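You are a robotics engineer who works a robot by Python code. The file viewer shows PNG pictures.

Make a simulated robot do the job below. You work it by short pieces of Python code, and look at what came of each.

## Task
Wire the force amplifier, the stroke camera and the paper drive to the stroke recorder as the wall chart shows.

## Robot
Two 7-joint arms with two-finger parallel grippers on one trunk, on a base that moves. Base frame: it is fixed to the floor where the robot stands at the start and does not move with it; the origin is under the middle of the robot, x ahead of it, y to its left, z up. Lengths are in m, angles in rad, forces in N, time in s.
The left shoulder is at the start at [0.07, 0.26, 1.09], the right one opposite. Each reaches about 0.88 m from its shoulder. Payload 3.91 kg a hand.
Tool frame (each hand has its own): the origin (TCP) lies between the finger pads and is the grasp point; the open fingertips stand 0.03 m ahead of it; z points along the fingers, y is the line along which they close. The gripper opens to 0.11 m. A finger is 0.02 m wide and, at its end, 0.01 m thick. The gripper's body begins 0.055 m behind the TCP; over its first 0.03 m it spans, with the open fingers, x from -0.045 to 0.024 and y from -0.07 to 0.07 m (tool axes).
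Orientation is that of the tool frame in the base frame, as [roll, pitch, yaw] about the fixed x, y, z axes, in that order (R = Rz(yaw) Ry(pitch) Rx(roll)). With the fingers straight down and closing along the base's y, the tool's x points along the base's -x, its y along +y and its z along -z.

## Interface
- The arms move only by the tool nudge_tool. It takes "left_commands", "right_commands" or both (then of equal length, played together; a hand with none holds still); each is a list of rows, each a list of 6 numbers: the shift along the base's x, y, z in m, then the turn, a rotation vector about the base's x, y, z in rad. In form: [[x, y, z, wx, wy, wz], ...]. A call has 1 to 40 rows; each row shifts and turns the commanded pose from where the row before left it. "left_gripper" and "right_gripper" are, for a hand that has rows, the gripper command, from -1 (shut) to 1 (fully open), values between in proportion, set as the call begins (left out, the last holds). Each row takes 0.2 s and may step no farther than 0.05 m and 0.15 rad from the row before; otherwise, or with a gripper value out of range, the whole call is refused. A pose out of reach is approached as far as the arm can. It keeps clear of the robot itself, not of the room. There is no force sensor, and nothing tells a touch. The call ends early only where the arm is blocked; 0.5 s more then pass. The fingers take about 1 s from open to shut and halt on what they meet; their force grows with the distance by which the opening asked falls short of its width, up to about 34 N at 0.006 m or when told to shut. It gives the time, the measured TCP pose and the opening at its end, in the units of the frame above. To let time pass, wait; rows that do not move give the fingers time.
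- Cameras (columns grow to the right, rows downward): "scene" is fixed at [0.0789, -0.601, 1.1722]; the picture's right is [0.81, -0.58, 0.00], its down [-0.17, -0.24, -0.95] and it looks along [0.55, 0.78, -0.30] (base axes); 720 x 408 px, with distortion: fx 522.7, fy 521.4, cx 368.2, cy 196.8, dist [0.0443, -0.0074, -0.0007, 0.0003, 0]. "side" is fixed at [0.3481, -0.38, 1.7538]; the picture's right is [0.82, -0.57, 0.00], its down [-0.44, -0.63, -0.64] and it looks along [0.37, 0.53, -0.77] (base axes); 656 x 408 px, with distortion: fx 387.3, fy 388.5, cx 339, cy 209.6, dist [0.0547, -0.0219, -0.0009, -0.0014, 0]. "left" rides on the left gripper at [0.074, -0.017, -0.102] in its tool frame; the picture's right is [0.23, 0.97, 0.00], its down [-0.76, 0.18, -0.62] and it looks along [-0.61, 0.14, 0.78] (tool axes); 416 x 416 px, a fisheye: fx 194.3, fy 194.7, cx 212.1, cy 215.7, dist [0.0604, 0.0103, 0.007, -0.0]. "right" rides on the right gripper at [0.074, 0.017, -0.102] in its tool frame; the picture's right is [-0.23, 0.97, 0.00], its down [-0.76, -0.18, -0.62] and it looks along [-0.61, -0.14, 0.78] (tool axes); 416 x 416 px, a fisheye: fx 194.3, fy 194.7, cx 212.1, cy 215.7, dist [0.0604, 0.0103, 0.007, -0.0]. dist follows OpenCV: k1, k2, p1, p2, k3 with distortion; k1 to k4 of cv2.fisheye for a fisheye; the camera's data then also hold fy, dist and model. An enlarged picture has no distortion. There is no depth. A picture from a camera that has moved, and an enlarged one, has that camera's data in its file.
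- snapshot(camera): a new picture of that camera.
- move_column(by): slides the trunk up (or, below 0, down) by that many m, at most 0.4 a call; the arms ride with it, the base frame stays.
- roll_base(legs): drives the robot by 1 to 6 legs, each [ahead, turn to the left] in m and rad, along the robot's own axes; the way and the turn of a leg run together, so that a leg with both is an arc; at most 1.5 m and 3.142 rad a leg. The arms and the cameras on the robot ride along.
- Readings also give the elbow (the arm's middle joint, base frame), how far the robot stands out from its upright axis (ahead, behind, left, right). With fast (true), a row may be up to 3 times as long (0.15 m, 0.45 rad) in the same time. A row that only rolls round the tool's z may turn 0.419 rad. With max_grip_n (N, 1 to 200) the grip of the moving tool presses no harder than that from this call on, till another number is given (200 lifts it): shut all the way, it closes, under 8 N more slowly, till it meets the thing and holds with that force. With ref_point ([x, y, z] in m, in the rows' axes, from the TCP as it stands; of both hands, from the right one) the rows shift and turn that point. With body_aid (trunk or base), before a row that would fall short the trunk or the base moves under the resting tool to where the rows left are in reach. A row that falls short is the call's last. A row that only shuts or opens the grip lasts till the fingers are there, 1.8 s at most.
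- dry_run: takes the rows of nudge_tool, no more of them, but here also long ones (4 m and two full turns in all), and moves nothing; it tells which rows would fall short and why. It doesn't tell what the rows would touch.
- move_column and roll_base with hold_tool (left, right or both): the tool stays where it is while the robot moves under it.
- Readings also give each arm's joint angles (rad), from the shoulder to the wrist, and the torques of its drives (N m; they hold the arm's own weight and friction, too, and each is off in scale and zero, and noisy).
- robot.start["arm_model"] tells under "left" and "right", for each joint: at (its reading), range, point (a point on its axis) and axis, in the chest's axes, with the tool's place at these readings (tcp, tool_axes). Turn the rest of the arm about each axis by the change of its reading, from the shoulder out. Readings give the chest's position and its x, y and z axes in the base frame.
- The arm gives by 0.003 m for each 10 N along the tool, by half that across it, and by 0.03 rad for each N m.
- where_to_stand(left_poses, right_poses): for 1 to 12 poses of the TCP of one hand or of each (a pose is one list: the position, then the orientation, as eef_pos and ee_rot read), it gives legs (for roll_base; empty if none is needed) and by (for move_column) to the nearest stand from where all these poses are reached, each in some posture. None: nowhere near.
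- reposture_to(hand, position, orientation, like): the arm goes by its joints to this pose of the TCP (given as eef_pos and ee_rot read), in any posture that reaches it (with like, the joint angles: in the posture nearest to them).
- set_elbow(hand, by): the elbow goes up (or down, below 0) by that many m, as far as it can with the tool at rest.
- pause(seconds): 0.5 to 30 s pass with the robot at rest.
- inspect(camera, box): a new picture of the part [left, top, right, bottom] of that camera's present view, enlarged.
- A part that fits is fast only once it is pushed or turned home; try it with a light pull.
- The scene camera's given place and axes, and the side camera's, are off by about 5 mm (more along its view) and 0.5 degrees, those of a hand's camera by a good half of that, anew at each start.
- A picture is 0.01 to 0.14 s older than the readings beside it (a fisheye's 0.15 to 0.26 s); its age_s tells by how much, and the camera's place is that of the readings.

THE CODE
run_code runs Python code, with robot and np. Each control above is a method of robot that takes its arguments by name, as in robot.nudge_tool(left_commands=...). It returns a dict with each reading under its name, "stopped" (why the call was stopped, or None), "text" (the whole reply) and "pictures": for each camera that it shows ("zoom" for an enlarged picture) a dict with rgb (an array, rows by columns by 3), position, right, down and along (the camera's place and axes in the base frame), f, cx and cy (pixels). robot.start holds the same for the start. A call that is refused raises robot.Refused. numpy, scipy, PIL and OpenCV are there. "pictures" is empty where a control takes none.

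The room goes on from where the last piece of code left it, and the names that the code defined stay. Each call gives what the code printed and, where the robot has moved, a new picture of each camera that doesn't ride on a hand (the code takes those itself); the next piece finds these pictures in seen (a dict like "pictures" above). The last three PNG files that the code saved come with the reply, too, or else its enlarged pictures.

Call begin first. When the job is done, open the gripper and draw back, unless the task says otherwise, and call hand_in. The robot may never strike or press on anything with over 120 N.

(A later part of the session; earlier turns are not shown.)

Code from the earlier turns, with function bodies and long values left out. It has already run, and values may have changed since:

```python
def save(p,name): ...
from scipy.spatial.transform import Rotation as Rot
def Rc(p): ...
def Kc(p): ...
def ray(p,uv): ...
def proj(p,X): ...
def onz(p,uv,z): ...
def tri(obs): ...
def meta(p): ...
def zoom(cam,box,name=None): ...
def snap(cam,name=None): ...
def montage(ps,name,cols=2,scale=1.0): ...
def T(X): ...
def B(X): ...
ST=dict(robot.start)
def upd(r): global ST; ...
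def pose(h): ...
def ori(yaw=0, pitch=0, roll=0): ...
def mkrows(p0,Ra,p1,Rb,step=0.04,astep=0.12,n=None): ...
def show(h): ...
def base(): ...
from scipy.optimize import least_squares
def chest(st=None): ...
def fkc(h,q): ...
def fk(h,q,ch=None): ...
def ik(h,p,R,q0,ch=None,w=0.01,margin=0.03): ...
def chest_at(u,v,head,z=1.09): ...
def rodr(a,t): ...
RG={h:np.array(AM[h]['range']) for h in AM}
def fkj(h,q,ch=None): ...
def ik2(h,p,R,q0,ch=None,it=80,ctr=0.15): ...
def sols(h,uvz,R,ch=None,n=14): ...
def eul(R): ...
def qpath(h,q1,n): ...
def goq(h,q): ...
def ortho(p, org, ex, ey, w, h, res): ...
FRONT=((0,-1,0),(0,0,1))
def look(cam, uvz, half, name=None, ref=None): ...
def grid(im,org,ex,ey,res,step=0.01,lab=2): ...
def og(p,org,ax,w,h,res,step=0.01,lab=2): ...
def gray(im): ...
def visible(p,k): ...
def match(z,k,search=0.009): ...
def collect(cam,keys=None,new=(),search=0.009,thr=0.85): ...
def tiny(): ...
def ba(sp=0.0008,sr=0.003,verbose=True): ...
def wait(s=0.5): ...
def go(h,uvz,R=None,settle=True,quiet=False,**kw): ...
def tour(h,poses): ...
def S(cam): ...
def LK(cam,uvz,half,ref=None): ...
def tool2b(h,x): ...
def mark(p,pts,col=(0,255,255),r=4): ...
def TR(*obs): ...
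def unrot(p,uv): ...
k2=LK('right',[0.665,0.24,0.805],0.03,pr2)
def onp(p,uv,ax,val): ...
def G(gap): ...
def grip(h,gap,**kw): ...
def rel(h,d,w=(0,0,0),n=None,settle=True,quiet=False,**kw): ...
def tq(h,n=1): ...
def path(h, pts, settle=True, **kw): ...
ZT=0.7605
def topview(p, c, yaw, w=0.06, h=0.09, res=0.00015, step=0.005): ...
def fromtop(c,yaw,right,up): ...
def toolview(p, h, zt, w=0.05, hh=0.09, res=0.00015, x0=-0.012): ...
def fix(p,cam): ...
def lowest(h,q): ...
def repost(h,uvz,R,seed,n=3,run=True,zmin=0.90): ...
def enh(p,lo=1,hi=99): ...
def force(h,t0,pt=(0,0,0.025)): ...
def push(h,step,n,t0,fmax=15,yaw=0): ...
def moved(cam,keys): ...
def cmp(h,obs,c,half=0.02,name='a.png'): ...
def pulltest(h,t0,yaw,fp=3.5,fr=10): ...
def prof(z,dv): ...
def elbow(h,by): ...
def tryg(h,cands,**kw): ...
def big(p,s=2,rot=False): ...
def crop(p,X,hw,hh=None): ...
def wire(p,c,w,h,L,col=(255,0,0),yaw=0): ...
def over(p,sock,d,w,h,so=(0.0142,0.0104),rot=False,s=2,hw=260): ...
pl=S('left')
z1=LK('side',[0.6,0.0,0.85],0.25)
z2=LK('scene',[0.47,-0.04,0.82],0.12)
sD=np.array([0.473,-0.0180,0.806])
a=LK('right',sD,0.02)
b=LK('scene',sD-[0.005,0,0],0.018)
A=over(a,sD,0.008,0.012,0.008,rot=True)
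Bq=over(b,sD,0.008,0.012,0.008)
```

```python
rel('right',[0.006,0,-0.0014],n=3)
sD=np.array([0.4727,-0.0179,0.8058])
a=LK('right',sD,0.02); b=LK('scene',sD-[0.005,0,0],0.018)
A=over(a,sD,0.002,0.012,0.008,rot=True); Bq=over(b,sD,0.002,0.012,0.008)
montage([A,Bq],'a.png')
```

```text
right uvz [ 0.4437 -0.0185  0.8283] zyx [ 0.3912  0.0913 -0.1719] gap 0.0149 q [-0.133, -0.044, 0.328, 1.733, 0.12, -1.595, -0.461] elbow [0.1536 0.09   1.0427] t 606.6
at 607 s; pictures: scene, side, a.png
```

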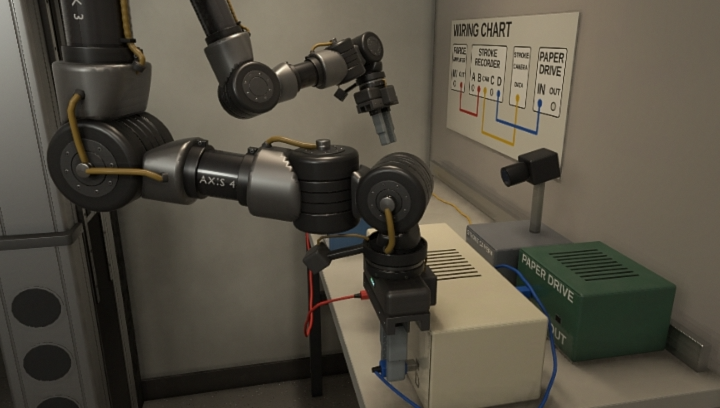

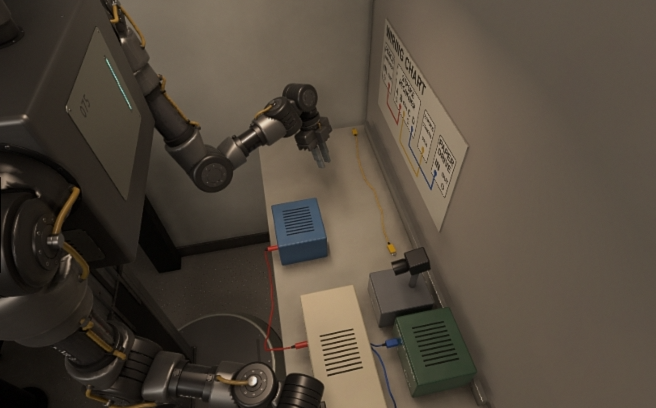

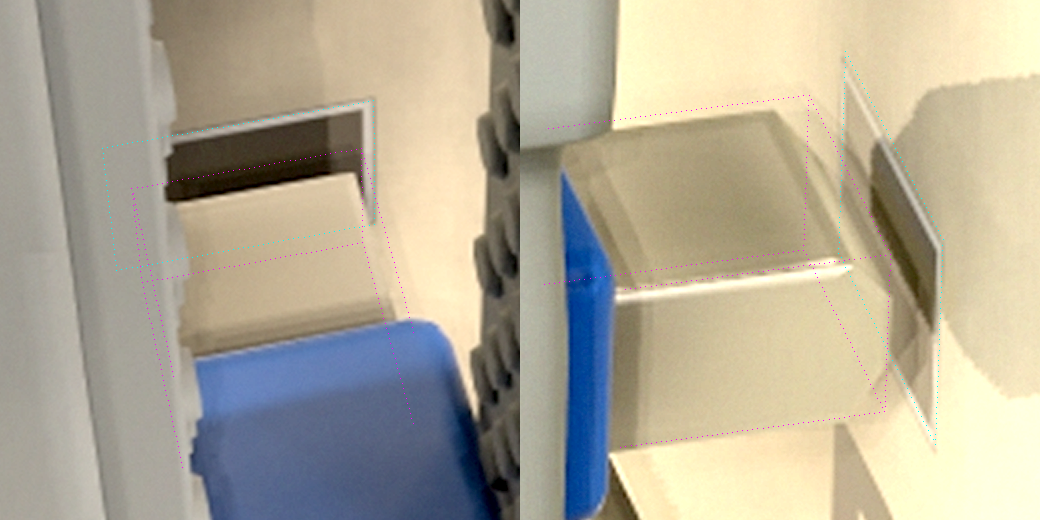

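```python
t0=tq('right')
rel('right',[0.002,0,0.0002],n=2,quiet=True)
push('right',0.002,5,t0,12,0.4)
push('right',0.0012,14,t0,19,0.4)
a=LK('right',sD,0.02); b=LK('scene',sD-[0.005,0,0],0.018)
montage([over(a,sD,0.0,0.012,0.008,rot=True),over(b,sD,0.0,0.012,0.008)],'a.png')
```

```text
[446.  -19.1 828.3] F [ 0.8 -0.4 -1.3]
   [447.7 -19.1 829.4] F [ 2.6 -0.1  0.6]
   [448.2 -17.5 830. ] F [4.5 0.  0.7]
   [449.6 -19.3 828.4] F [3.6 0.2 0.2]
   [451.9 -19.2 829.7] F [ 5.3 -0.8  0. ]
   [452.7 -18.9 829.7] F [ 7.  -1.2  0.1]
   [451.7 -19.6 829.3] F [ 9.3 -1.  -0.9]
   [452.  -19.4 829.3] F [10.6  0.9 -2.8]
   [454.2 -19.1 828.4] F [12.3  1.1 -4.1]
   [457.5 -17.1 828.7] F [ 9.3  0.5 -0. ]
   [457.6 -18.6 828.8] F [10.1  0.9 -0.5]
   [457.8 -18.6 828.9] F [13.6  1.2 -1.8]
   [457.9 -18.6 828.9] F [16.5  2.5 -2.6]
   [457.9 -18.5 828.9] F [18.7  2.8 -2.4]
   [457.9 -18.5 828.9] F [20.7  1.8 -4.6]
at 626 s; pictures: scene, side, a.png
```

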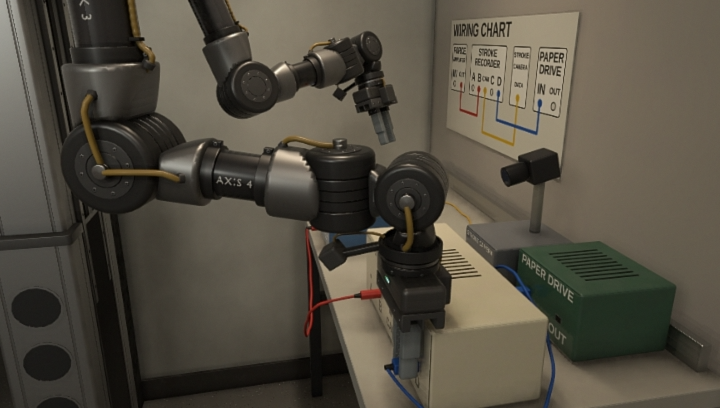

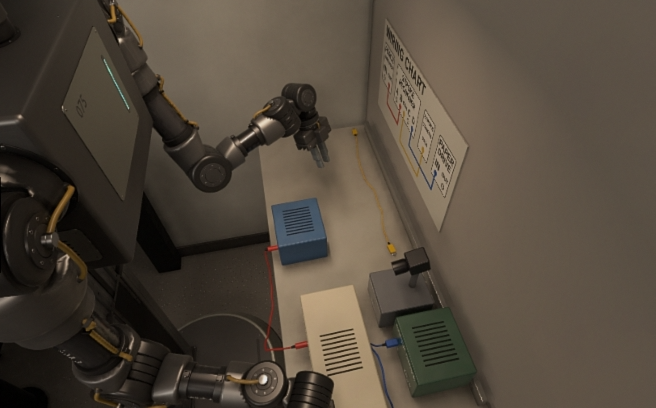

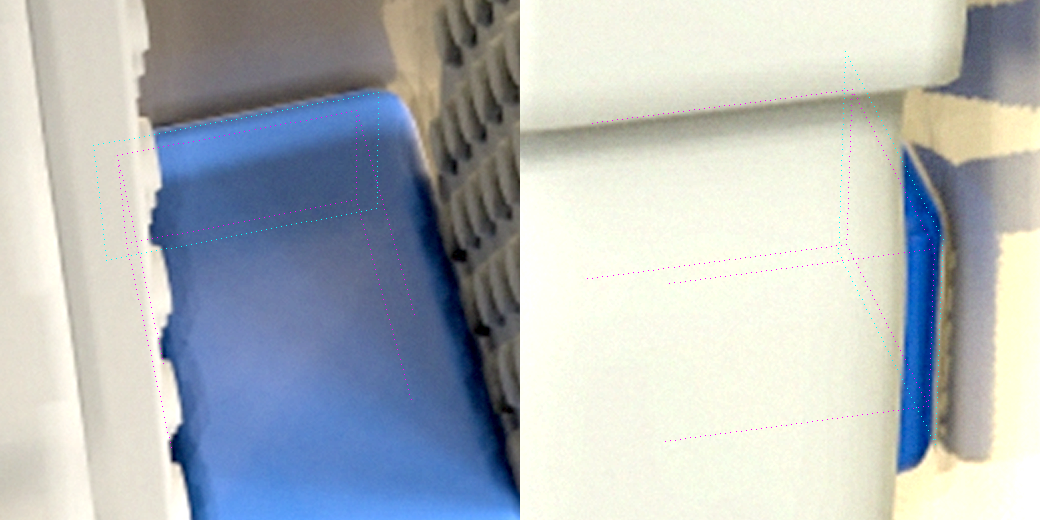

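```python
pulltest('right',t0,0.4)
grip('right',0.032)
rel('right',[-0.003,0,0.065],n=5)
b=LK('scene',sD-[0.015,0,0],0.03)
tryg('right',[([0.47,0.02,0.93],ori(0,15))])
montage([enh(b),LK('scene',[0.56,0.0,0.82],0.14)],'a.png')
for hd in [20,25,30,35,40]:
    ch=chest_at(0.104,0.344,hd,1.38)
    print(hd,[(q.round(2),round(m,2)) for q,m in sols('right',[0.766,0.411,0.792],ori(-87,0),ch,10)[:2]])
```

```text
pull -7.4 moved mm -0.6 cmd 13
reseat 12.1 -0.1
relax [3.4 2.1 1.4] -0.3
right gap 0.0315
right uvz [ 0.4567 -0.0179  0.8788] zyx [ 0.2768  0.034  -0.1719] gap 0.0315 q [-0.106, -0.005, 0.284, 1.862, 0.126, -1.765, -0.412] elbow [0.1645 0.0792 1.0425] t 649.5
right uvz [0.468  0.0202 0.9294] zyx [ 0.2859  0.0328 15.298 ] gap 0.0315 q [-0.176, -0.155, 0.321, 2.105, 0.08, -1.639, -0.443] elbow [0.1366 0.135  1.048 ] t 651.1
20 []
25 [(array([ 0.78, -0.05, -0.05,  0.39,  0.01, -1.16,  2.02]), np.float64(0.35))]
30 [(array([ 0.62,  0.02,  0.01,  0.69, -0.06, -1.31,  2.08]), np.float64(0.43)), (array([ 1.1 ,  0.08, -2.32,  0.36, -0.77,  0.44, -2.01]), np.float64(0.25))]
35 [(array([ 1.07,  0.31, -1.84,  0.57, -0.94,  0.07, -2.23]), np.float64(0.53)), (array([ 0.52,  0.07,  0.11,  0.87, -0.04, -1.39,  2.04]), np.float64(0.47))]
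40 [(array([ 1.05,  0.49, -1.8 ,  0.8 , -0.92, -0.02, -2.14]), np.float64(0.55)), (array([ 0.54, -0.01,  0.31,  0.87,  0.75, -1.33,  1.22]), np.float64(0.39))]
at 651 s; pictures: scene, side, a.png
```

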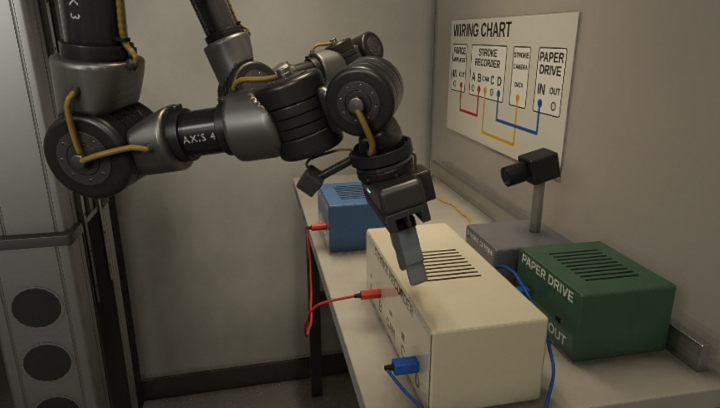

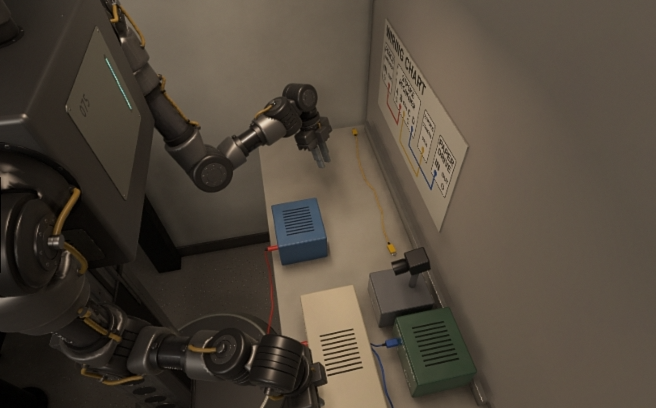

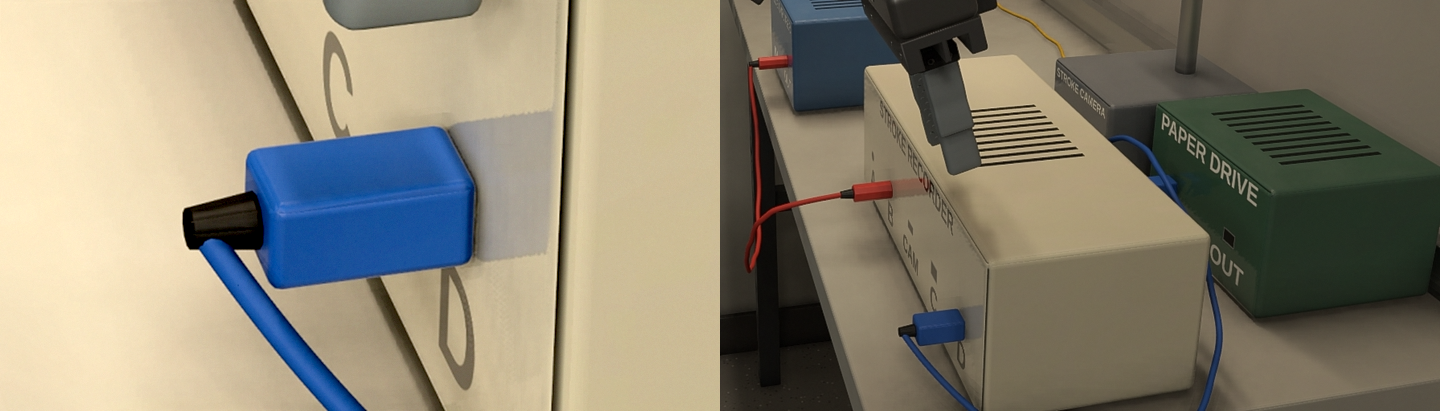

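```python
tryg('right',[([0.52,0.10,0.93],ori(0,15))],grip=G(0.038))
r=upd(robot.roll_base(legs=[[0,float(np.radians(33))]])); wait(); base(); show('right')
tryg('right',[([0.70,0.43,0.91],ori(-45,8)),([0.70,0.43,0.91],ori(-30,8))],step=0.025)
tryg('right',[([0.755,0.42,0.875],ori(-87,4))],step=0.02)
r=upd(robot.move_column(by=-0.045)); wait(); base(); show('right')
c=[0.766,0.411,ZT+0.010]
z=LK('right',c,0.045)
montage([topview(z,c,-87,h=0.07),S('right')],'a.png',cols=2)
go('right',[0.766,0.413,0.792],ori(-87,4),dry=True)
```

```text
right uvz [0.5208 0.1017 0.9321] zyx [-0.1581  0.0882 14.8396] gap 0.0377 q [-0.091, 0.035, -0.089, 1.997, 0.04, -1.648, 0.059] elbow [0.1695 0.0753 1.041 ] t 652.8
base uv [0.1053 0.3409] head 32.91216985576324 stands [0.542, 0.284, 0.42, 0.323] chest z 1.4232
right uvz [0.5868 0.3665 0.9309] zyx [32.7975  0.0882 14.7823] gap 0.0377 q [-0.089, 0.033, -0.087, 1.997, 0.04, -1.648, 0.058] elbow [0.3093 0.1574 1.0439] t 655.5
right uvz [0.7001 0.4313 0.9118] zyx [-44.8449   0.204    7.6204] gap 0.0377 q [0.394, 0.086, -0.351, 1.347, 0.499, -1.724, 1.161] elbow [0.4601 0.2432 1.086 ] t 659.7
right uvz [0.7548 0.4198 0.8739] zyx [-87.004   -0.2624   4.2399] gap 0.0377 q [0.581, -0.024, -0.061, 0.887, 0.675, -1.496, 1.485] elbow [0.4954 0.3006 1.1238] t 662.1
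base uv [0.1053 0.3409] head 32.91216985576324 stands [0.668, 0.284, 0.42, 0.337] chest z 1.3795
right uvz [0.7549 0.419  0.8289] zyx [-87.0037  -0.2624   4.1826] gap 0.0377 q [0.581, -0.023, -0.058, 0.885, 0.651, -1.494, 1.506] elbow [0.494  0.3026 1.078 ] t 663.8
right [0.766, 0.413, 0.792] every row is in reach
at 664 s; pictures: scene, side, a.png
```

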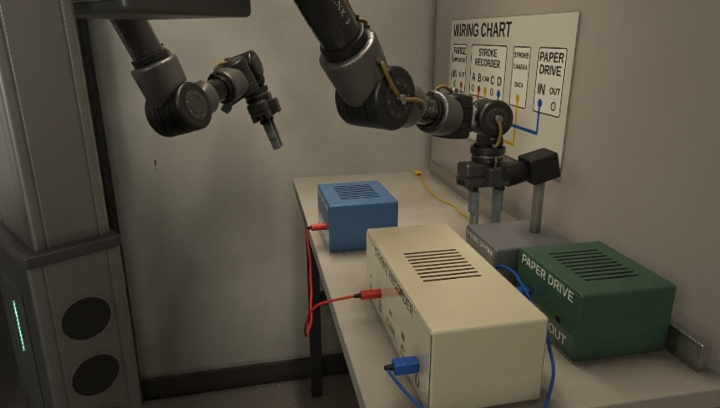

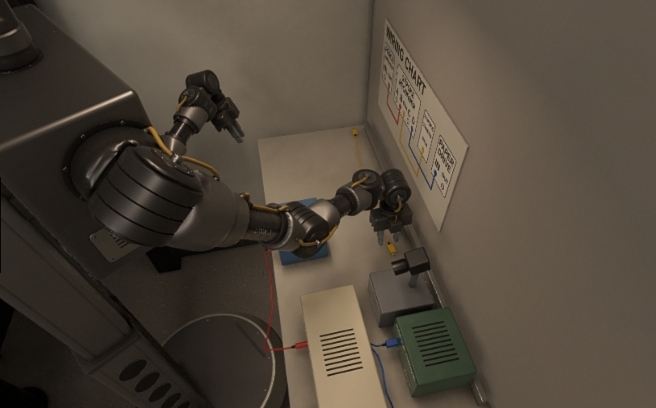

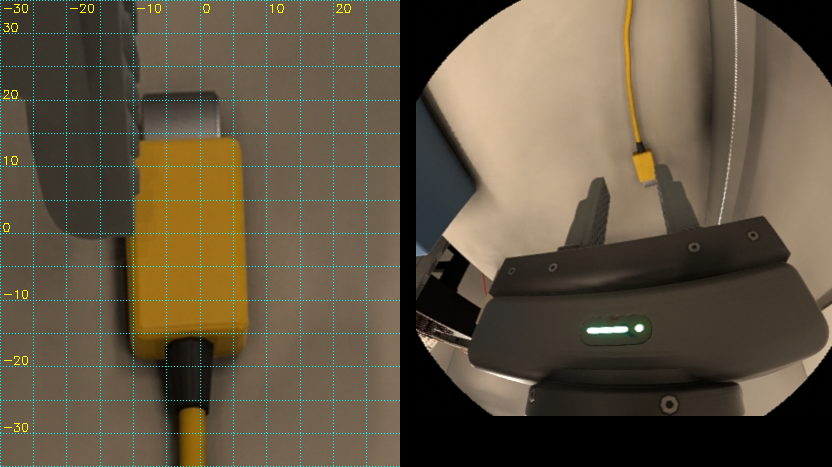

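```python
g=fromtop(c,-87,-2.1,-3.8)
go('right',[g[0],g[1],0.82],ori(-85.3,4),step=0.01); t0=tq('right')
go('right',[g[0],g[1],0.80],ori(-85.3,4),step=0.008); print(force('right',t0))
go('right',[g[0],g[1],0.7922],ori(-85.3,4),step=0.005); print(force('right',t0))
z0=LK('right',tool2b('right',[-0.005,0,0.02]),0.035)
grip('right',0,max_grip_n=200)
za=LK('right',tool2b('right',[-0.005,0,0.02]),0.035)
rel('right',[0,0,0.04],n=4)
zb=LK('right',tool2b('right',[-0.005,0,0.02]),0.035)
montage([toolview(x,'right',0.0215,hh=0.07,x0=-0.005) for x in (z0,za,zb)],'a.png',cols=3)
```

```text
right uvz [0.7674 0.416  0.8191] zyx [-85.4749   0.2624   4.3545] gap 0.0377 q [0.616, -0.023, -0.005, 0.794, 0.588, -1.419, 1.503] elbow [0.5055 0.3039 1.0897] t 665.2
right uvz [0.7688 0.4148 0.8017] zyx [-85.0464  -0.1482   3.8388] gap 0.0377 q [0.637, -0.031, 0.059, 0.7, 0.529, -1.335, 1.517] elbow [0.5112 0.3087 1.0934] t 666.8
[ 0.01   -0.6282  0.043 ]
right uvz [0.7685 0.415  0.7914] zyx [-85.5122  -0.2626   3.7816] gap 0.0377 q [0.649, -0.033, 0.082, 0.646, 0.506, -1.29, 1.538] elbow [0.5109 0.3106 1.0949] t 668.2
[-0.1792 -0.0259 -0.3249]
right gap 0.0168
right uvz [0.7685 0.415  0.8323] zyx [-85.4475  -0.1482   3.8388] gap 0.0168 q [0.606, -0.016, -0.021, 0.848, 0.628, -1.473, 1.47] elbow [0.5057 0.3017 1.0859] t 671.4
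at 671 s; pictures: scene, side, a.png
```

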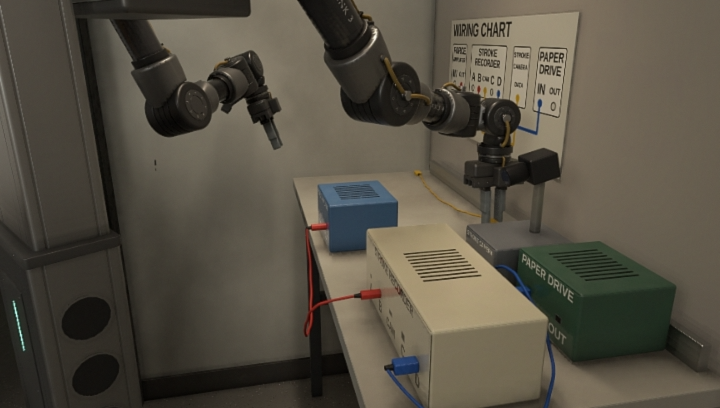

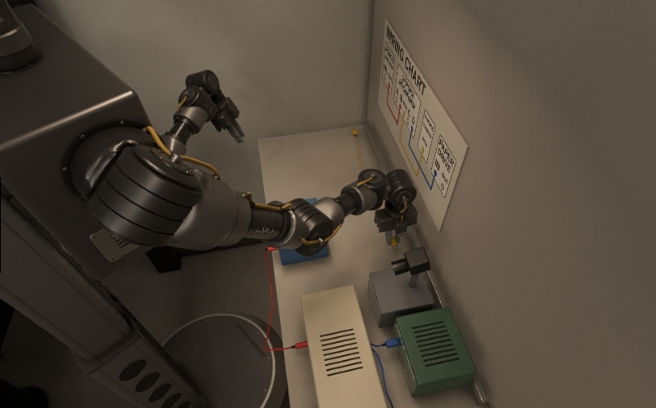

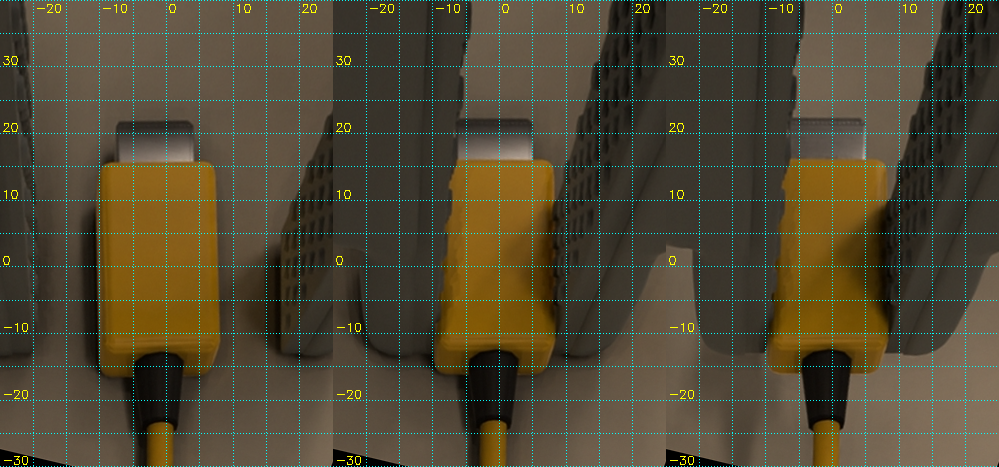

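```python
r=upd(robot.move_column(by=0.043)); wait(); base(); show('right')
tryg('right',[([0.68,0.39,0.87],ori(-45,4))],step=0.02,astep=0.08)
tryg('right',[([0.61,0.345,0.86],ori(-5,4))],step=0.02,astep=0.08)
r=upd(robot.roll_base(legs=[[0,float(np.radians(-30))]],hold_tool='right')); wait(); base(); show('right'); show('left')
print(r['text'][-200:])
z1=LK('side',[0.68,0.55,0.8],0.35); save(z1,'a.png')
```

```text
base uv [0.1053 0.3409] head 32.91216985576324 stands [0.674, 0.284, 0.42, 0.348] chest z 1.4208
right uvz [0.7685 0.4152 0.8748] zyx [-85.4438  -0.091    3.8961] gap 0.0168 q [0.604, -0.014, -0.026, 0.857, 0.628, -1.48, 1.473] elbow [0.5013 0.3029 1.1259] t 673.1
right uvz [0.6795 0.3893 0.8688] zyx [-45.1074  -0.0911   3.7815] gap 0.0168 q [0.267, 0.058, -0.18, 1.391, 0.463, -1.649, 1.061] elbow [0.4254 0.223  1.0645] t 675.9
right uvz [0.6091 0.3471 0.8622] zyx [-5.1478  0.2625  4.0107] gap 0.0168 q [0.007, 0.058, -0.086, 1.691, 0.182, -1.639, 0.571] elbow [0.3451 0.1653 1.0447] t 678.7
base uv [0.1013 0.3439] head 8.733350901242503 stands [0.543, 0.284, 0.42, 0.323] chest z 1.4208
right uvz [0.6099 0.3483 0.8611] zyx [-4.8863 -0.091   4.1253] gap 0.0168 q [0.302, -0.105, -0.476, 1.288, 0.112, -1.55, 0.614] elbow [0.3402 0.1707 1.0723] t 683.8
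left uvz [0.5505 0.729  0.9555] zyx [-36.8256  -0.2475  19.8818] gap 0.0191 q [0.262, -0.178, 0.449, 1.756, 0.244, -1.806, -1.447] elbow [0.2652 0.5781 1.0638] t 683.8
76, 0.277, -0.249]
stands out: [0.543, 0.284, 0.42, 0.323]
chest position: [0.2307, 0.2774, 1.4208]
chest axes: [[0.9689, -0.2476, -0.0001], [0.2476, 0.9689, 0.0], [0.0001, 0.0, 1.0]]
cut short: leg 1
at 684 s; pictures: scene, side, a.png
```

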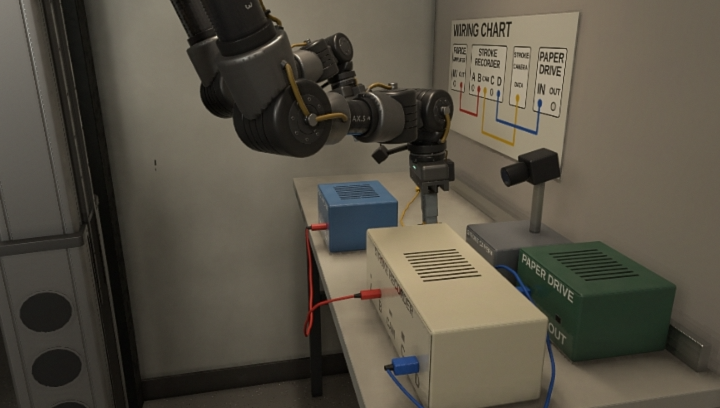

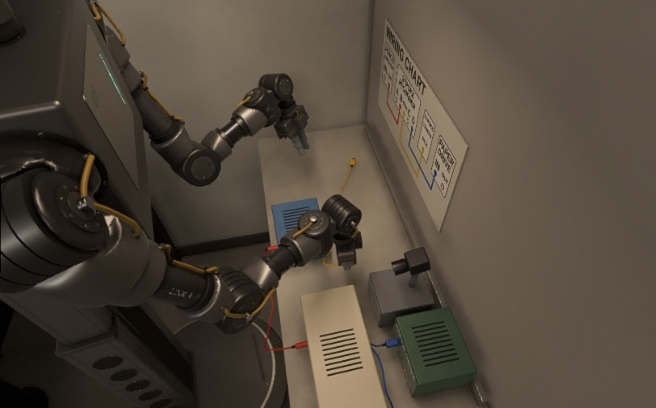

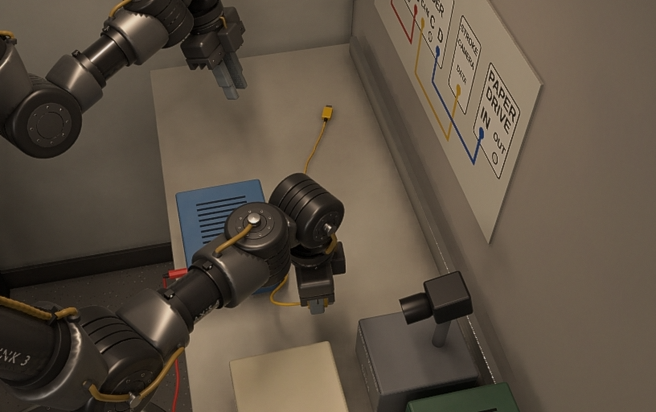

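```python
tryg('right',[([0.625,0.325,0.85],ori(0,4))],step=0.015)
tryg('left',[([0.65,0.62,0.91],ori(-75,30)),([0.65,0.62,0.91],ori(-60,25))],grip=1.0,step=0.025)
tryg('left',[([0.665,0.53,0.85],ori(-82,42)),([0.665,0.53,0.86],ori(-82,35))],step=0.02)
pl=S('left'); a=LK('left',[0.635,0.29,0.82],0.06,pl)
montage([np.rot90(pl['rgb'],2),np.rot90(a['rgb'],2)],'a.png',scale=1.5)
```

```text
right uvz [0.6245 0.3229 0.8496] zyx [-0.2496 -0.1482  4.1826] gap 0.0168 q [0.305, -0.087, -0.396, 1.255, 0.042, -1.508, 0.518] elbow [0.3441 0.1631 1.0735] t 685.7
left uvz [0.6499 0.6188 0.9101] zyx [-74.9121  -0.0294  29.9084] gap 0.1099 q [0.6, -0.262, 0.466, 1.079, 0.754, -1.653, -2.464] elbow [0.3738 0.5645 1.1311] t 689.2
no: [0.665, 0.53, 0.85] left hand would fall short: row 2 (row 2: the arm would meet the robot's body; short by 0.007 m and 0.017 rad; another posture of the arm reaches the 
no: [0.665, 0.53, 0.86] left hand would fall short: row 2, 3, 4, 5, 6 (row 2: the arm would meet the robot's body; short by 0.008 m and 0.017 rad; another posture of the arm 
Traceback (most recent call last):
  File "code112", line 4, in <module>
    tryg('left',[([0.665,0.53,0.85],ori(-82,42)),([0.665,0.53,0.86],ori(-82,35))],step=0.02)
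    ~~~~^^^^^^^^^^^^^^^^^^^^^^^^^^^^^^^^^^^^^^^^^^^^^^^^^^^^^^^^^^^^^^^^^^^^^^^^^^^^^^^^^^^^
  File "code83", line 8, in tryg
    raise RuntimeError('none')
RuntimeError: none
at 689 s; pictures: scene, side
```

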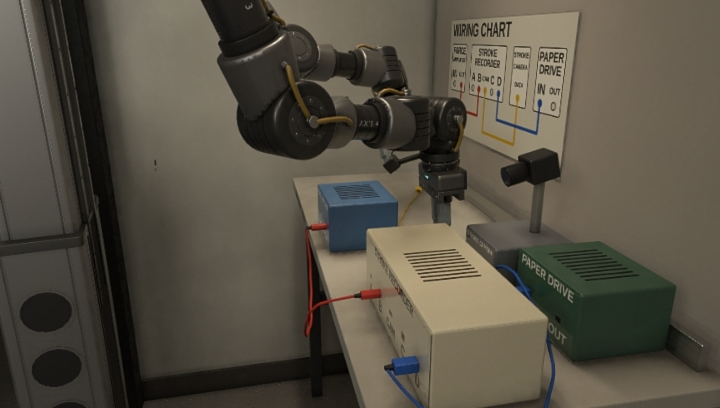

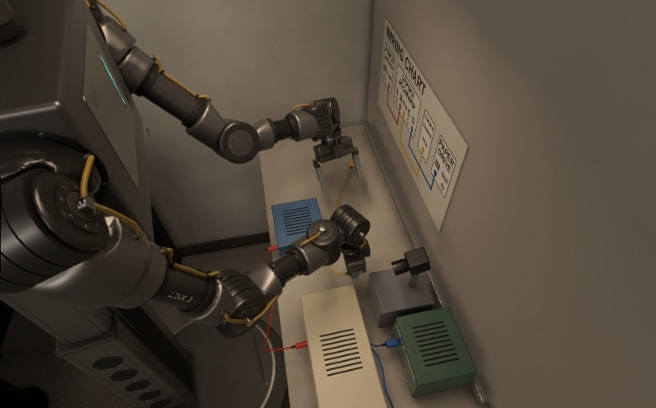

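```python
for t,R in [([0.65,0.62,0.91],ori(-75,30)),([0.665,0.53,0.85],ori(-82,42)),([0.66,0.40,0.84],ori(-82,42))]:
    print(t)
    for q,m in sols('left',t,R,None,20)[:5]: print('    ',q.round(2),round(m,2),T(fkj('left',q)[2][3]).round(2))
tiny()
```

```text
[0.65, 0.62, 0.91]
     [ 1.11  0.49 -1.7   1.07 -0.74  0.22  0.68] 0.72 [0.42 0.81 1.26]
     [ 0.6  -0.14  0.74  0.94 -1.11 -1.58 -0.89] 0.26 [0.37 0.62 1.12]
     [ 1.28 -0.18  2.23  0.9   1.19 -0.2   2.36] 0.22 [0.49 0.62 1.29]
     [ 0.56 -0.27  0.52  1.15  0.36 -1.67 -2.14] 0.13 [0.36 0.56 1.12]
[0.665, 0.53, 0.85]
     [ 0.99  0.15 -1.8   0.5  -0.59  0.64  0.51] 0.47 [0.44 0.69 1.21]
     [ 0.69 -0.09  0.59  0.4  -0.7  -1.19 -1.33] 0.31 [0.39 0.64 1.14]
     [ 0.65 -0.24  0.78  0.64 -0.25 -1.39 -1.81] 0.16 [0.38 0.58 1.14]
[0.66, 0.4, 0.84]
     [ 0.96 -0.07 -1.9   0.46 -0.45  0.54  0.71] 0.34 [0.44 0.6  1.2 ]
     [ 0.67 -0.24  0.37  0.34 -0.58 -0.97 -1.23] 0.16 [0.4  0.57 1.15]
at 689 s; pictures: t.png
```

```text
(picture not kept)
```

```python
def selfmove(h,j,val,n=4):
    P,R,_,_=fkj(h,ST[h+'_joint angles']); q=np.array(ST[h+'_joint angles']); lo,hi=RG[h].T; out=[]
    for v in np.linspace(q[j],val,n+1)[1:]:
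        def f(x):
            PP,RR,_,_=fkj(h,x); return np.r_[(PP-P)*10,Rot.from_matrix(RR@R.T).as_rotvec()*2,(x[j]-v)*0.5]
        s=least_squares(f,np.clip(q,lo+.02,hi-.02),bounds=(lo+.01,hi-.01)); q=s.x; out.append(q); print('  ',q.round(2),round(s.cost,6))
    return out
tryg('left',[([0.65,0.64,0.93],ori(-75,30))],step=0.02)
pa=selfmove('left',4,-1.0,5)
for q in pa:
    try: goq('left',q)
    except robot.Refused as e: print('refused',e)
wait()
go('left',[0.665,0.53,0.86],ori(-82,38),dry=True)
```

```text
left uvz [0.6521 0.6413 0.9301] zyx [-74.7637   0.0295  29.7938] gap 0.1099 q [0.602, -0.216, 0.419, 1.121, 0.761, -1.738, -2.449] elbow [0.3756 0.5789 1.1273] t 690.6
   [ 0.57 -0.24  0.5   1.19  0.41 -1.74 -2.17] 0.0
   [ 0.56 -0.25  0.59  1.21  0.06 -1.74 -1.9 ] 0.0
   [ 0.57 -0.25  0.7   1.2  -0.3  -1.74 -1.64] 0.0
   [ 0.6  -0.24  0.8   1.15 -0.65 -1.74 -1.37] 0.0
   [ 0.63 -0.19  0.86  1.05 -1.   -1.73 -1.06] 0.0
left uvz [0.6521 0.6409 0.9302] zyx [-74.7637   0.0295  29.7938] gap 0.1099 q [0.583, -0.225, 0.454, 1.157, 0.583, -1.74, -2.304] elbow [0.3685 0.5776 1.1254] t 691.4
left uvz [0.6518 0.6384 0.9309] zyx [-74.7974  -0.0295  29.7365] gap 0.1099 q [0.562, -0.244, 0.548, 1.204, 0.202, -1.74, -2.009] elbow [0.3618 0.5707 1.1222] t 692.3
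left uvz [0.652  0.6383 0.9306] zyx [-74.821    0.0295  29.7938] gap 0.1099 q [0.562, -0.246, 0.552, 1.204, 0.206, -1.74, -2.012] elbow [0.3618 0.5707 1.1222] t 693.3
left uvz [0.6515 0.6383 0.9306] zyx [-74.9355   0.0294  29.9657] gap 0.1099 q [0.59, -0.22, 0.428, 1.15, 0.67, -1.749, -2.368] elbow [0.3713 0.5753 1.1242] t 695.1
left uvz [0.6513 0.6411 0.9277] zyx [-75.0217   0.1784  29.9086] gap 0.1099 q [0.634, -0.188, 0.332, 1.075, 1.042, -1.777, -2.662] elbow [0.3834 0.5881 1.1254] t 698.0
left [0.665, 0.53, 0.86] left hand would fall short: row 2, 3, 4 (row 2: the arm would meet the robot's body; short by 0.019 m and 0.035 rad; another posture of the arm reaches the last pose; with body_aid the robot looks for a place from which the rows are in reach)
at 699 s; pictures: scene, side
```

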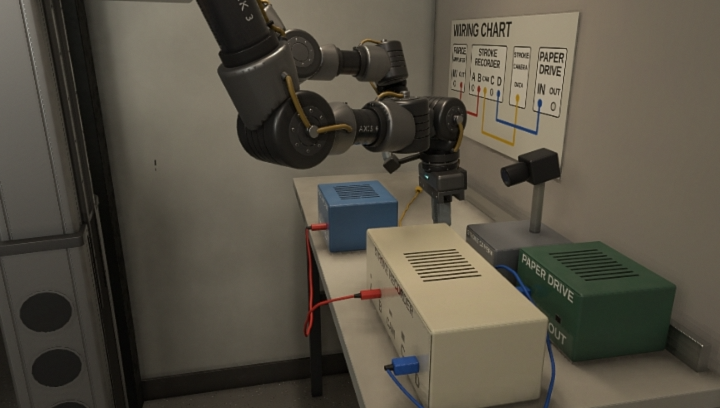

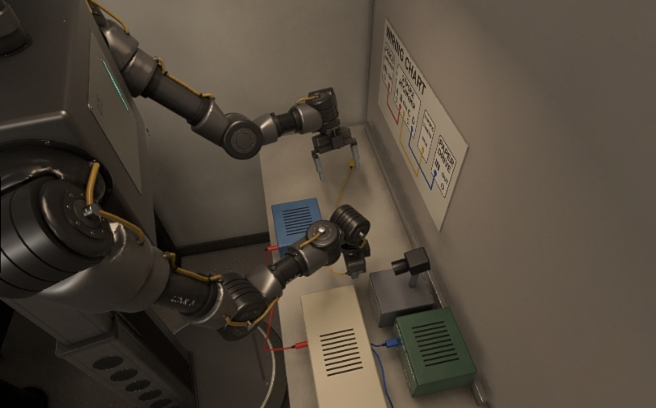

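```python
tryg('left',[([0.60,0.74,0.95],ori(5,18))],step=0.025)
pa=selfmove('left',4,-1.1,4)
for q in pa:
    try: goq('left',q)
    except robot.Refused as e: print('refused',e)
wait()
for t,R in [([0.65,0.62,0.91],ori(-75,30)),([0.665,0.53,0.86],ori(-82,38))]: go('left',t,R,dry=True)
```

```text
left uvz [0.6006 0.7412 0.9508] zyx [ 5.1294 -0.4144 17.7049] gap 0.1099 q [0.367, 0.019, -0.07, 1.531, 1.244, -1.621, -1.232] elbow [0.2977 0.6414 1.0738] t 702.1
   [ 0.29 -0.    0.04  1.62  0.66 -1.61 -0.76] 0.0
   [ 0.26 -0.03  0.2   1.66  0.07 -1.61 -0.33] 0.0
   [ 0.29 -0.05  0.36  1.64 -0.51 -1.61  0.09] 0.0
   [ 0.36 -0.05  0.49  1.56 -1.1  -1.62  0.55] 0.0
left uvz [0.5993 0.7393 0.9485] zyx [ 5.2041 -0.3598 17.7048] gap 0.1099 q [0.284, 0.0, 0.037, 1.628, 0.651, -1.614, -0.745] elbow [0.2698 0.6346 1.0645] t 703.4
left uvz [0.5995 0.7411 0.9489] zyx [ 5.0716 -0.4143 17.7622] gap 0.1099 q [0.26, -0.03, 0.185, 1.655, 0.115, -1.607, -0.358] elbow [0.2587 0.626  1.0605] t 704.7
left uvz [0.5996 0.7411 0.9477] zyx [ 5.199  -0.1961 17.7045] gap 0.1099 q [0.281, -0.049, 0.344, 1.637, -0.475, -1.606, 0.072] elbow [0.2669 0.6211 1.0589] t 705.9
left uvz [0.6008 0.7406 0.95  ] zyx [ 5.1854 -0.414  17.8768] gap 0.1099 q [0.349, -0.049, 0.482, 1.571, -1.045, -1.616, 0.51] elbow [0.2905 0.6329 1.0704] t 707.3
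left [0.65, 0.62, 0.91] every row is in reach
left [0.665, 0.53, 0.86] every row is in reach
at 708 s; pictures: scene, side
```

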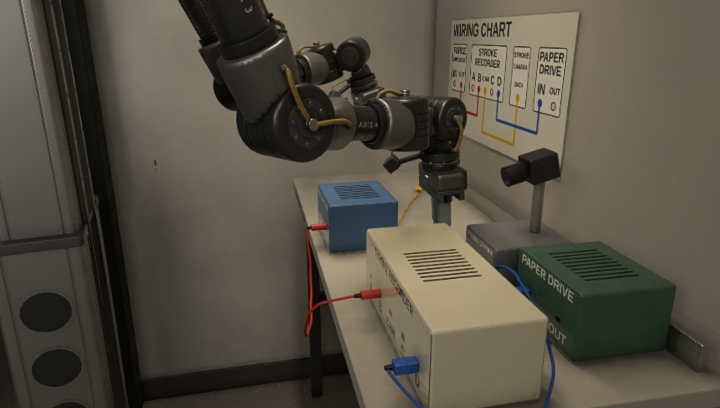

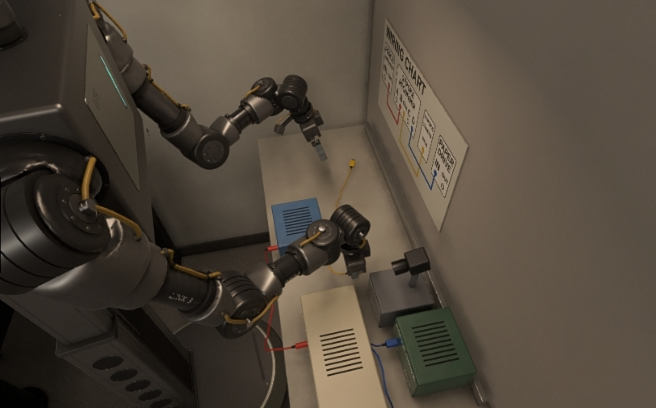

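```python
go('left',[0.65,0.62,0.91],ori(-75,30),step=0.025)
go('left',[0.662,0.52,0.855],ori(-82,38),step=0.02)
pl=S('left'); a=LK('left',[0.635,0.29,0.82],0.06,pl)
print(T(pl['position']))
montage([np.rot90(pl['rgb'],2),np.rot90(a['rgb'],2)],'a.png',scale=1.5)
```

```text
left uvz [0.6492 0.6191 0.9099] zyx [-74.9403  -0.0793  29.6219] gap 0.1099 q [0.616, -0.108, 0.705, 0.902, -1.227, -1.553, -0.75] elbow [0.3731 0.6279 1.1214] t 711.5
left uvz [0.6623 0.5195 0.8542] zyx [-81.8728   0.162   38.1019] gap 0.1099 q [0.644, -0.098, 0.44, 0.532, -0.869, -1.169, -1.059] elbow [0.3831 0.6241 1.1329] t 713.7
[0.6279 0.641  0.8905]
at 714 s; pictures: scene, side, a.png
```

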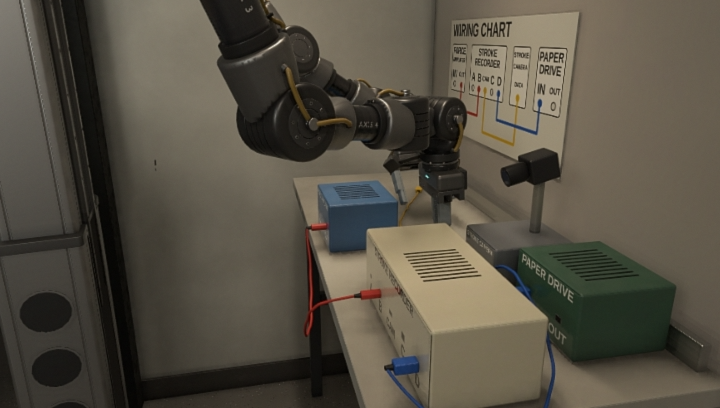

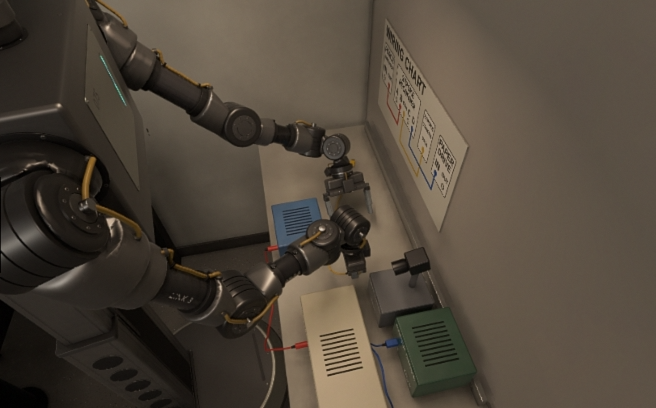

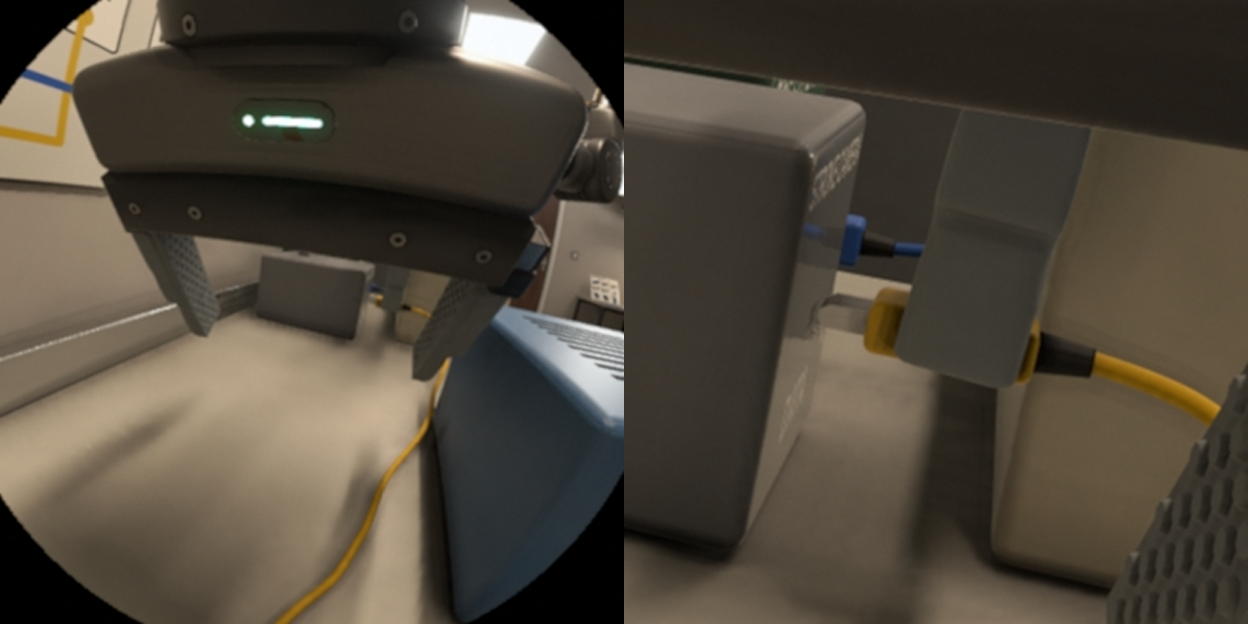

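```python
SIDEL=((-1,0,0),(0,0,1))
Pp=tool2b('right',[0,0,0.026]); print(Pp, tool2b('right',[-0.025,0,0.025]),tool2b('right',[0.023,0,0.028]))
a=LK('left',Pp,0.035); b=LK('left',[0.635,0.26,0.79],0.04)
montage([og(enh(a),[Pp[0],Pp[1],Pp[2]],SIDEL,0.07,0.04,0.0001,0.002,5),og(enh(b),[0.635,0.2377,0.795],SIDEL,0.08,0.06,0.00012,0.002,5)],'a.png')
```

```text
[0.6269 0.3226 0.8242] [0.6518 0.3225 0.827 ] [0.6041 0.3227 0.8205]
at 714 s; pictures: a.png
```

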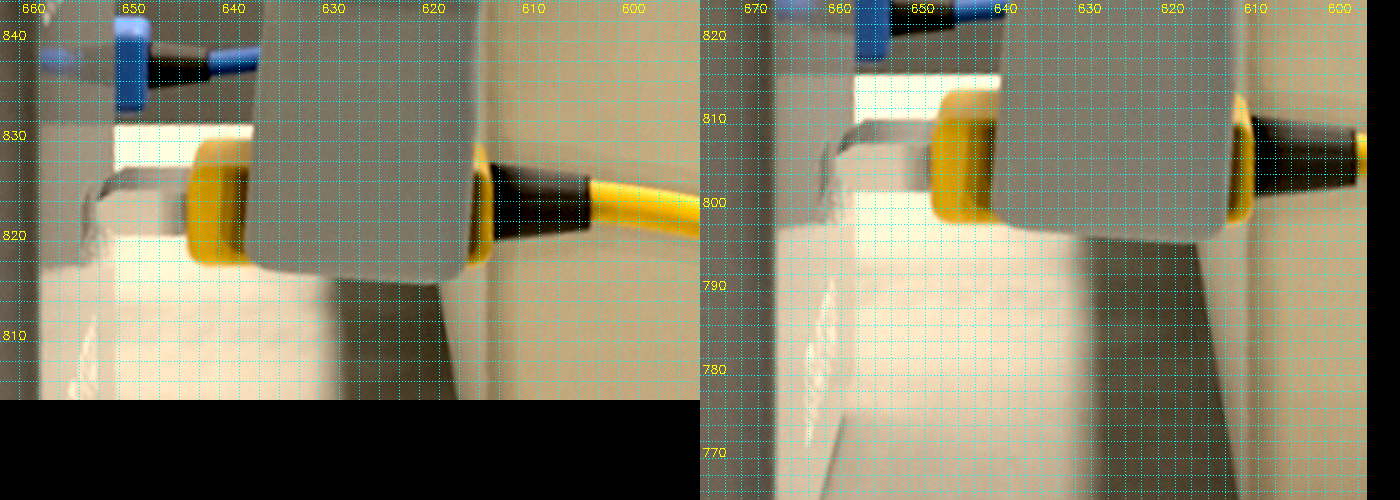

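```python
rel('right',[0.0062,0,-0.0178],n=4)
t0=tq('right')
def slide(h,d,n,t0,fmax=5):
    for i in range(n):
        r=rel(h,d,n=2,quiet=True); F=force(h,t0); print('  ',(T(pose(h)[0])*1000).round(1),'F',F.round(1))
        if np.linalg.norm(F)>fmax or r.get('stopped'): break
slide('right',[0,-0.006,0],8,t0)
Pp=tool2b('right',[0,0,0.026]); print(Pp)
a=LK('left',Pp,0.035); b=LK('right',Pp+[0.01,-0.012,0],0.04)
montage([og(enh(a),[Pp[0],Pp[1],Pp[2]],SIDEL,0.07,0.04,0.0001,0.002,5),np.rot90(enh(b)['rgb'],2)],'a.png')
```

```text
right uvz [0.6286 0.3227 0.8319] zyx [-0.2496 -0.1482  4.1826] gap 0.0168 q [0.325, -0.099, -0.386, 1.175, 0.065, -1.45, 0.49] elbow [0.3532 0.1699 1.0711] t 715.6
   [630.2 316.9 832.7] F [-1.   0.4  2.7]
   [630.  311.2 831.1] F [-0.4 -0.   0.7]
   [630.3 305.3 832.5] F [ 0.3 -0.4 -0.1]
   [629.  297.1 831.1] F [-0.  -0.2  0.5]
   [629.5 292.5 833. ] F [ 0.  -0.  -0.5]
   [629.8 285.4 832.5] F [ 0.2 -0.8  0.2]
   [629.7 279.2 832.1] F [ 0.3 -1.2  0.1]
   [630.3 275.3 832.6] F [ 0.3 -0.9  0. ]
[0.6322 0.2752 0.8067]
at 727 s; pictures: scene, side, a.png
```

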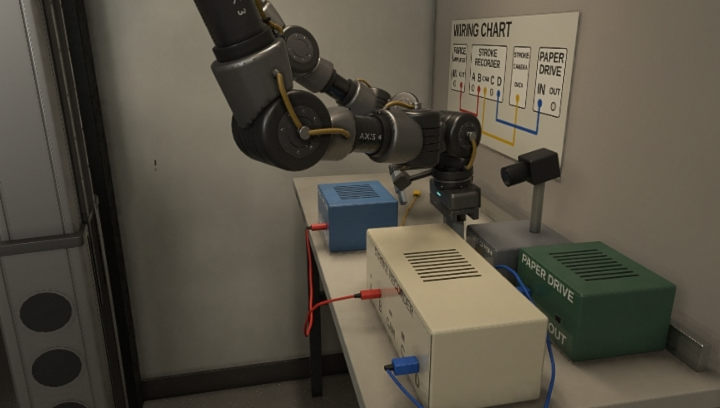

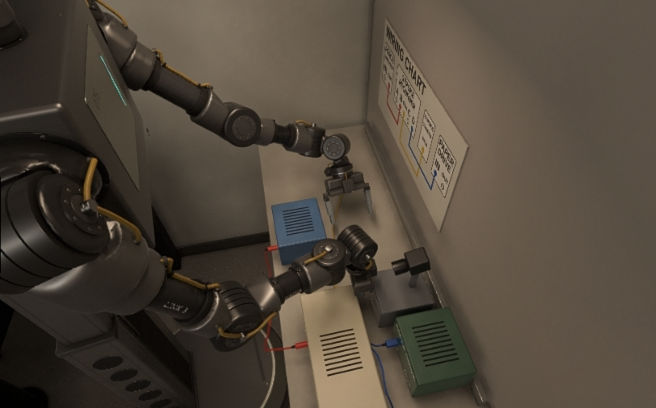

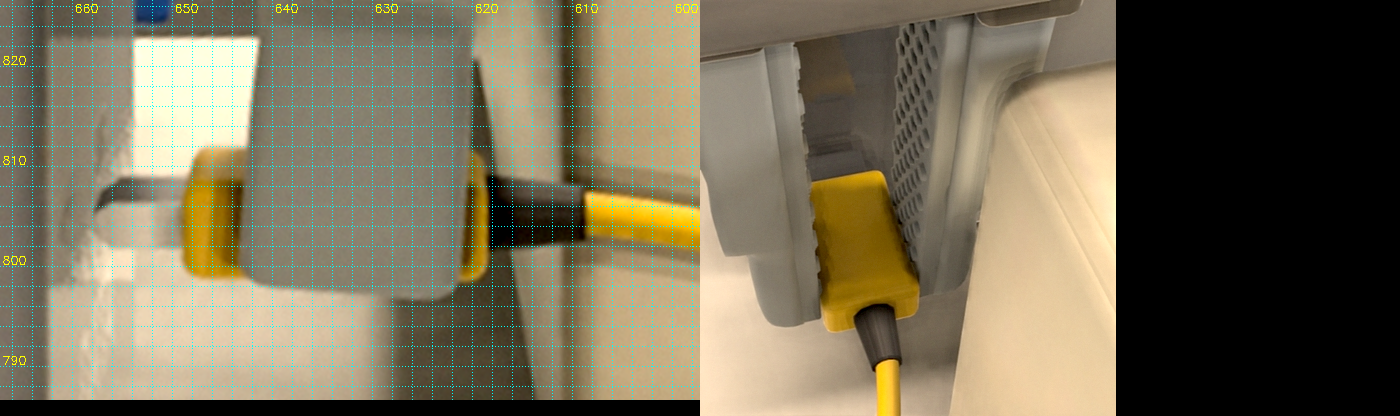

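```python
ref=og(enh(k2),[0.660,0.2377,0.825],FRONT,0.06,0.056,0.0001,0.002,5)
rel('right',[0.0015,0,0.0],n=2,quiet=True); print(force('right',t0))
slide('right',[0,-0.003,0],6,t0,4)
Pp=tool2b('right',[0,0,0.026]); print(Pp)
a=LK('left',Pp,0.035); b=LK('right',[0.66,Pp[1]-0.005,0.825],0.035)
montage([og(enh(a),[Pp[0],Pp[1],Pp[2]],SIDEL,0.066,0.04,0.0001,0.002,5),ref,og(enh(b),[0.660,0.2477,0.825],FRONT,0.06,0.056,0.0001,0.002,5)],'a.png',cols=3)
```

```text
[-0.0878 -0.4691 -0.0573]
   [631.6 271.7 832.3] F [ 0.4 -1.2 -0.1]
   [631.  267.3 830.9] F [ 0.2 -0.9 -0.6]
   [633.1 264.7 831.6] F [-0.1 -1.3  0.2]
   [632.6 263.2 831.2] F [-0.6 -3.6 -0.2]
   [631.3 261.5 832.8] F [-1.9 -7.2  0.8]
[0.6333 0.2615 0.8069]
at 735 s; pictures: scene, side, a.png
```

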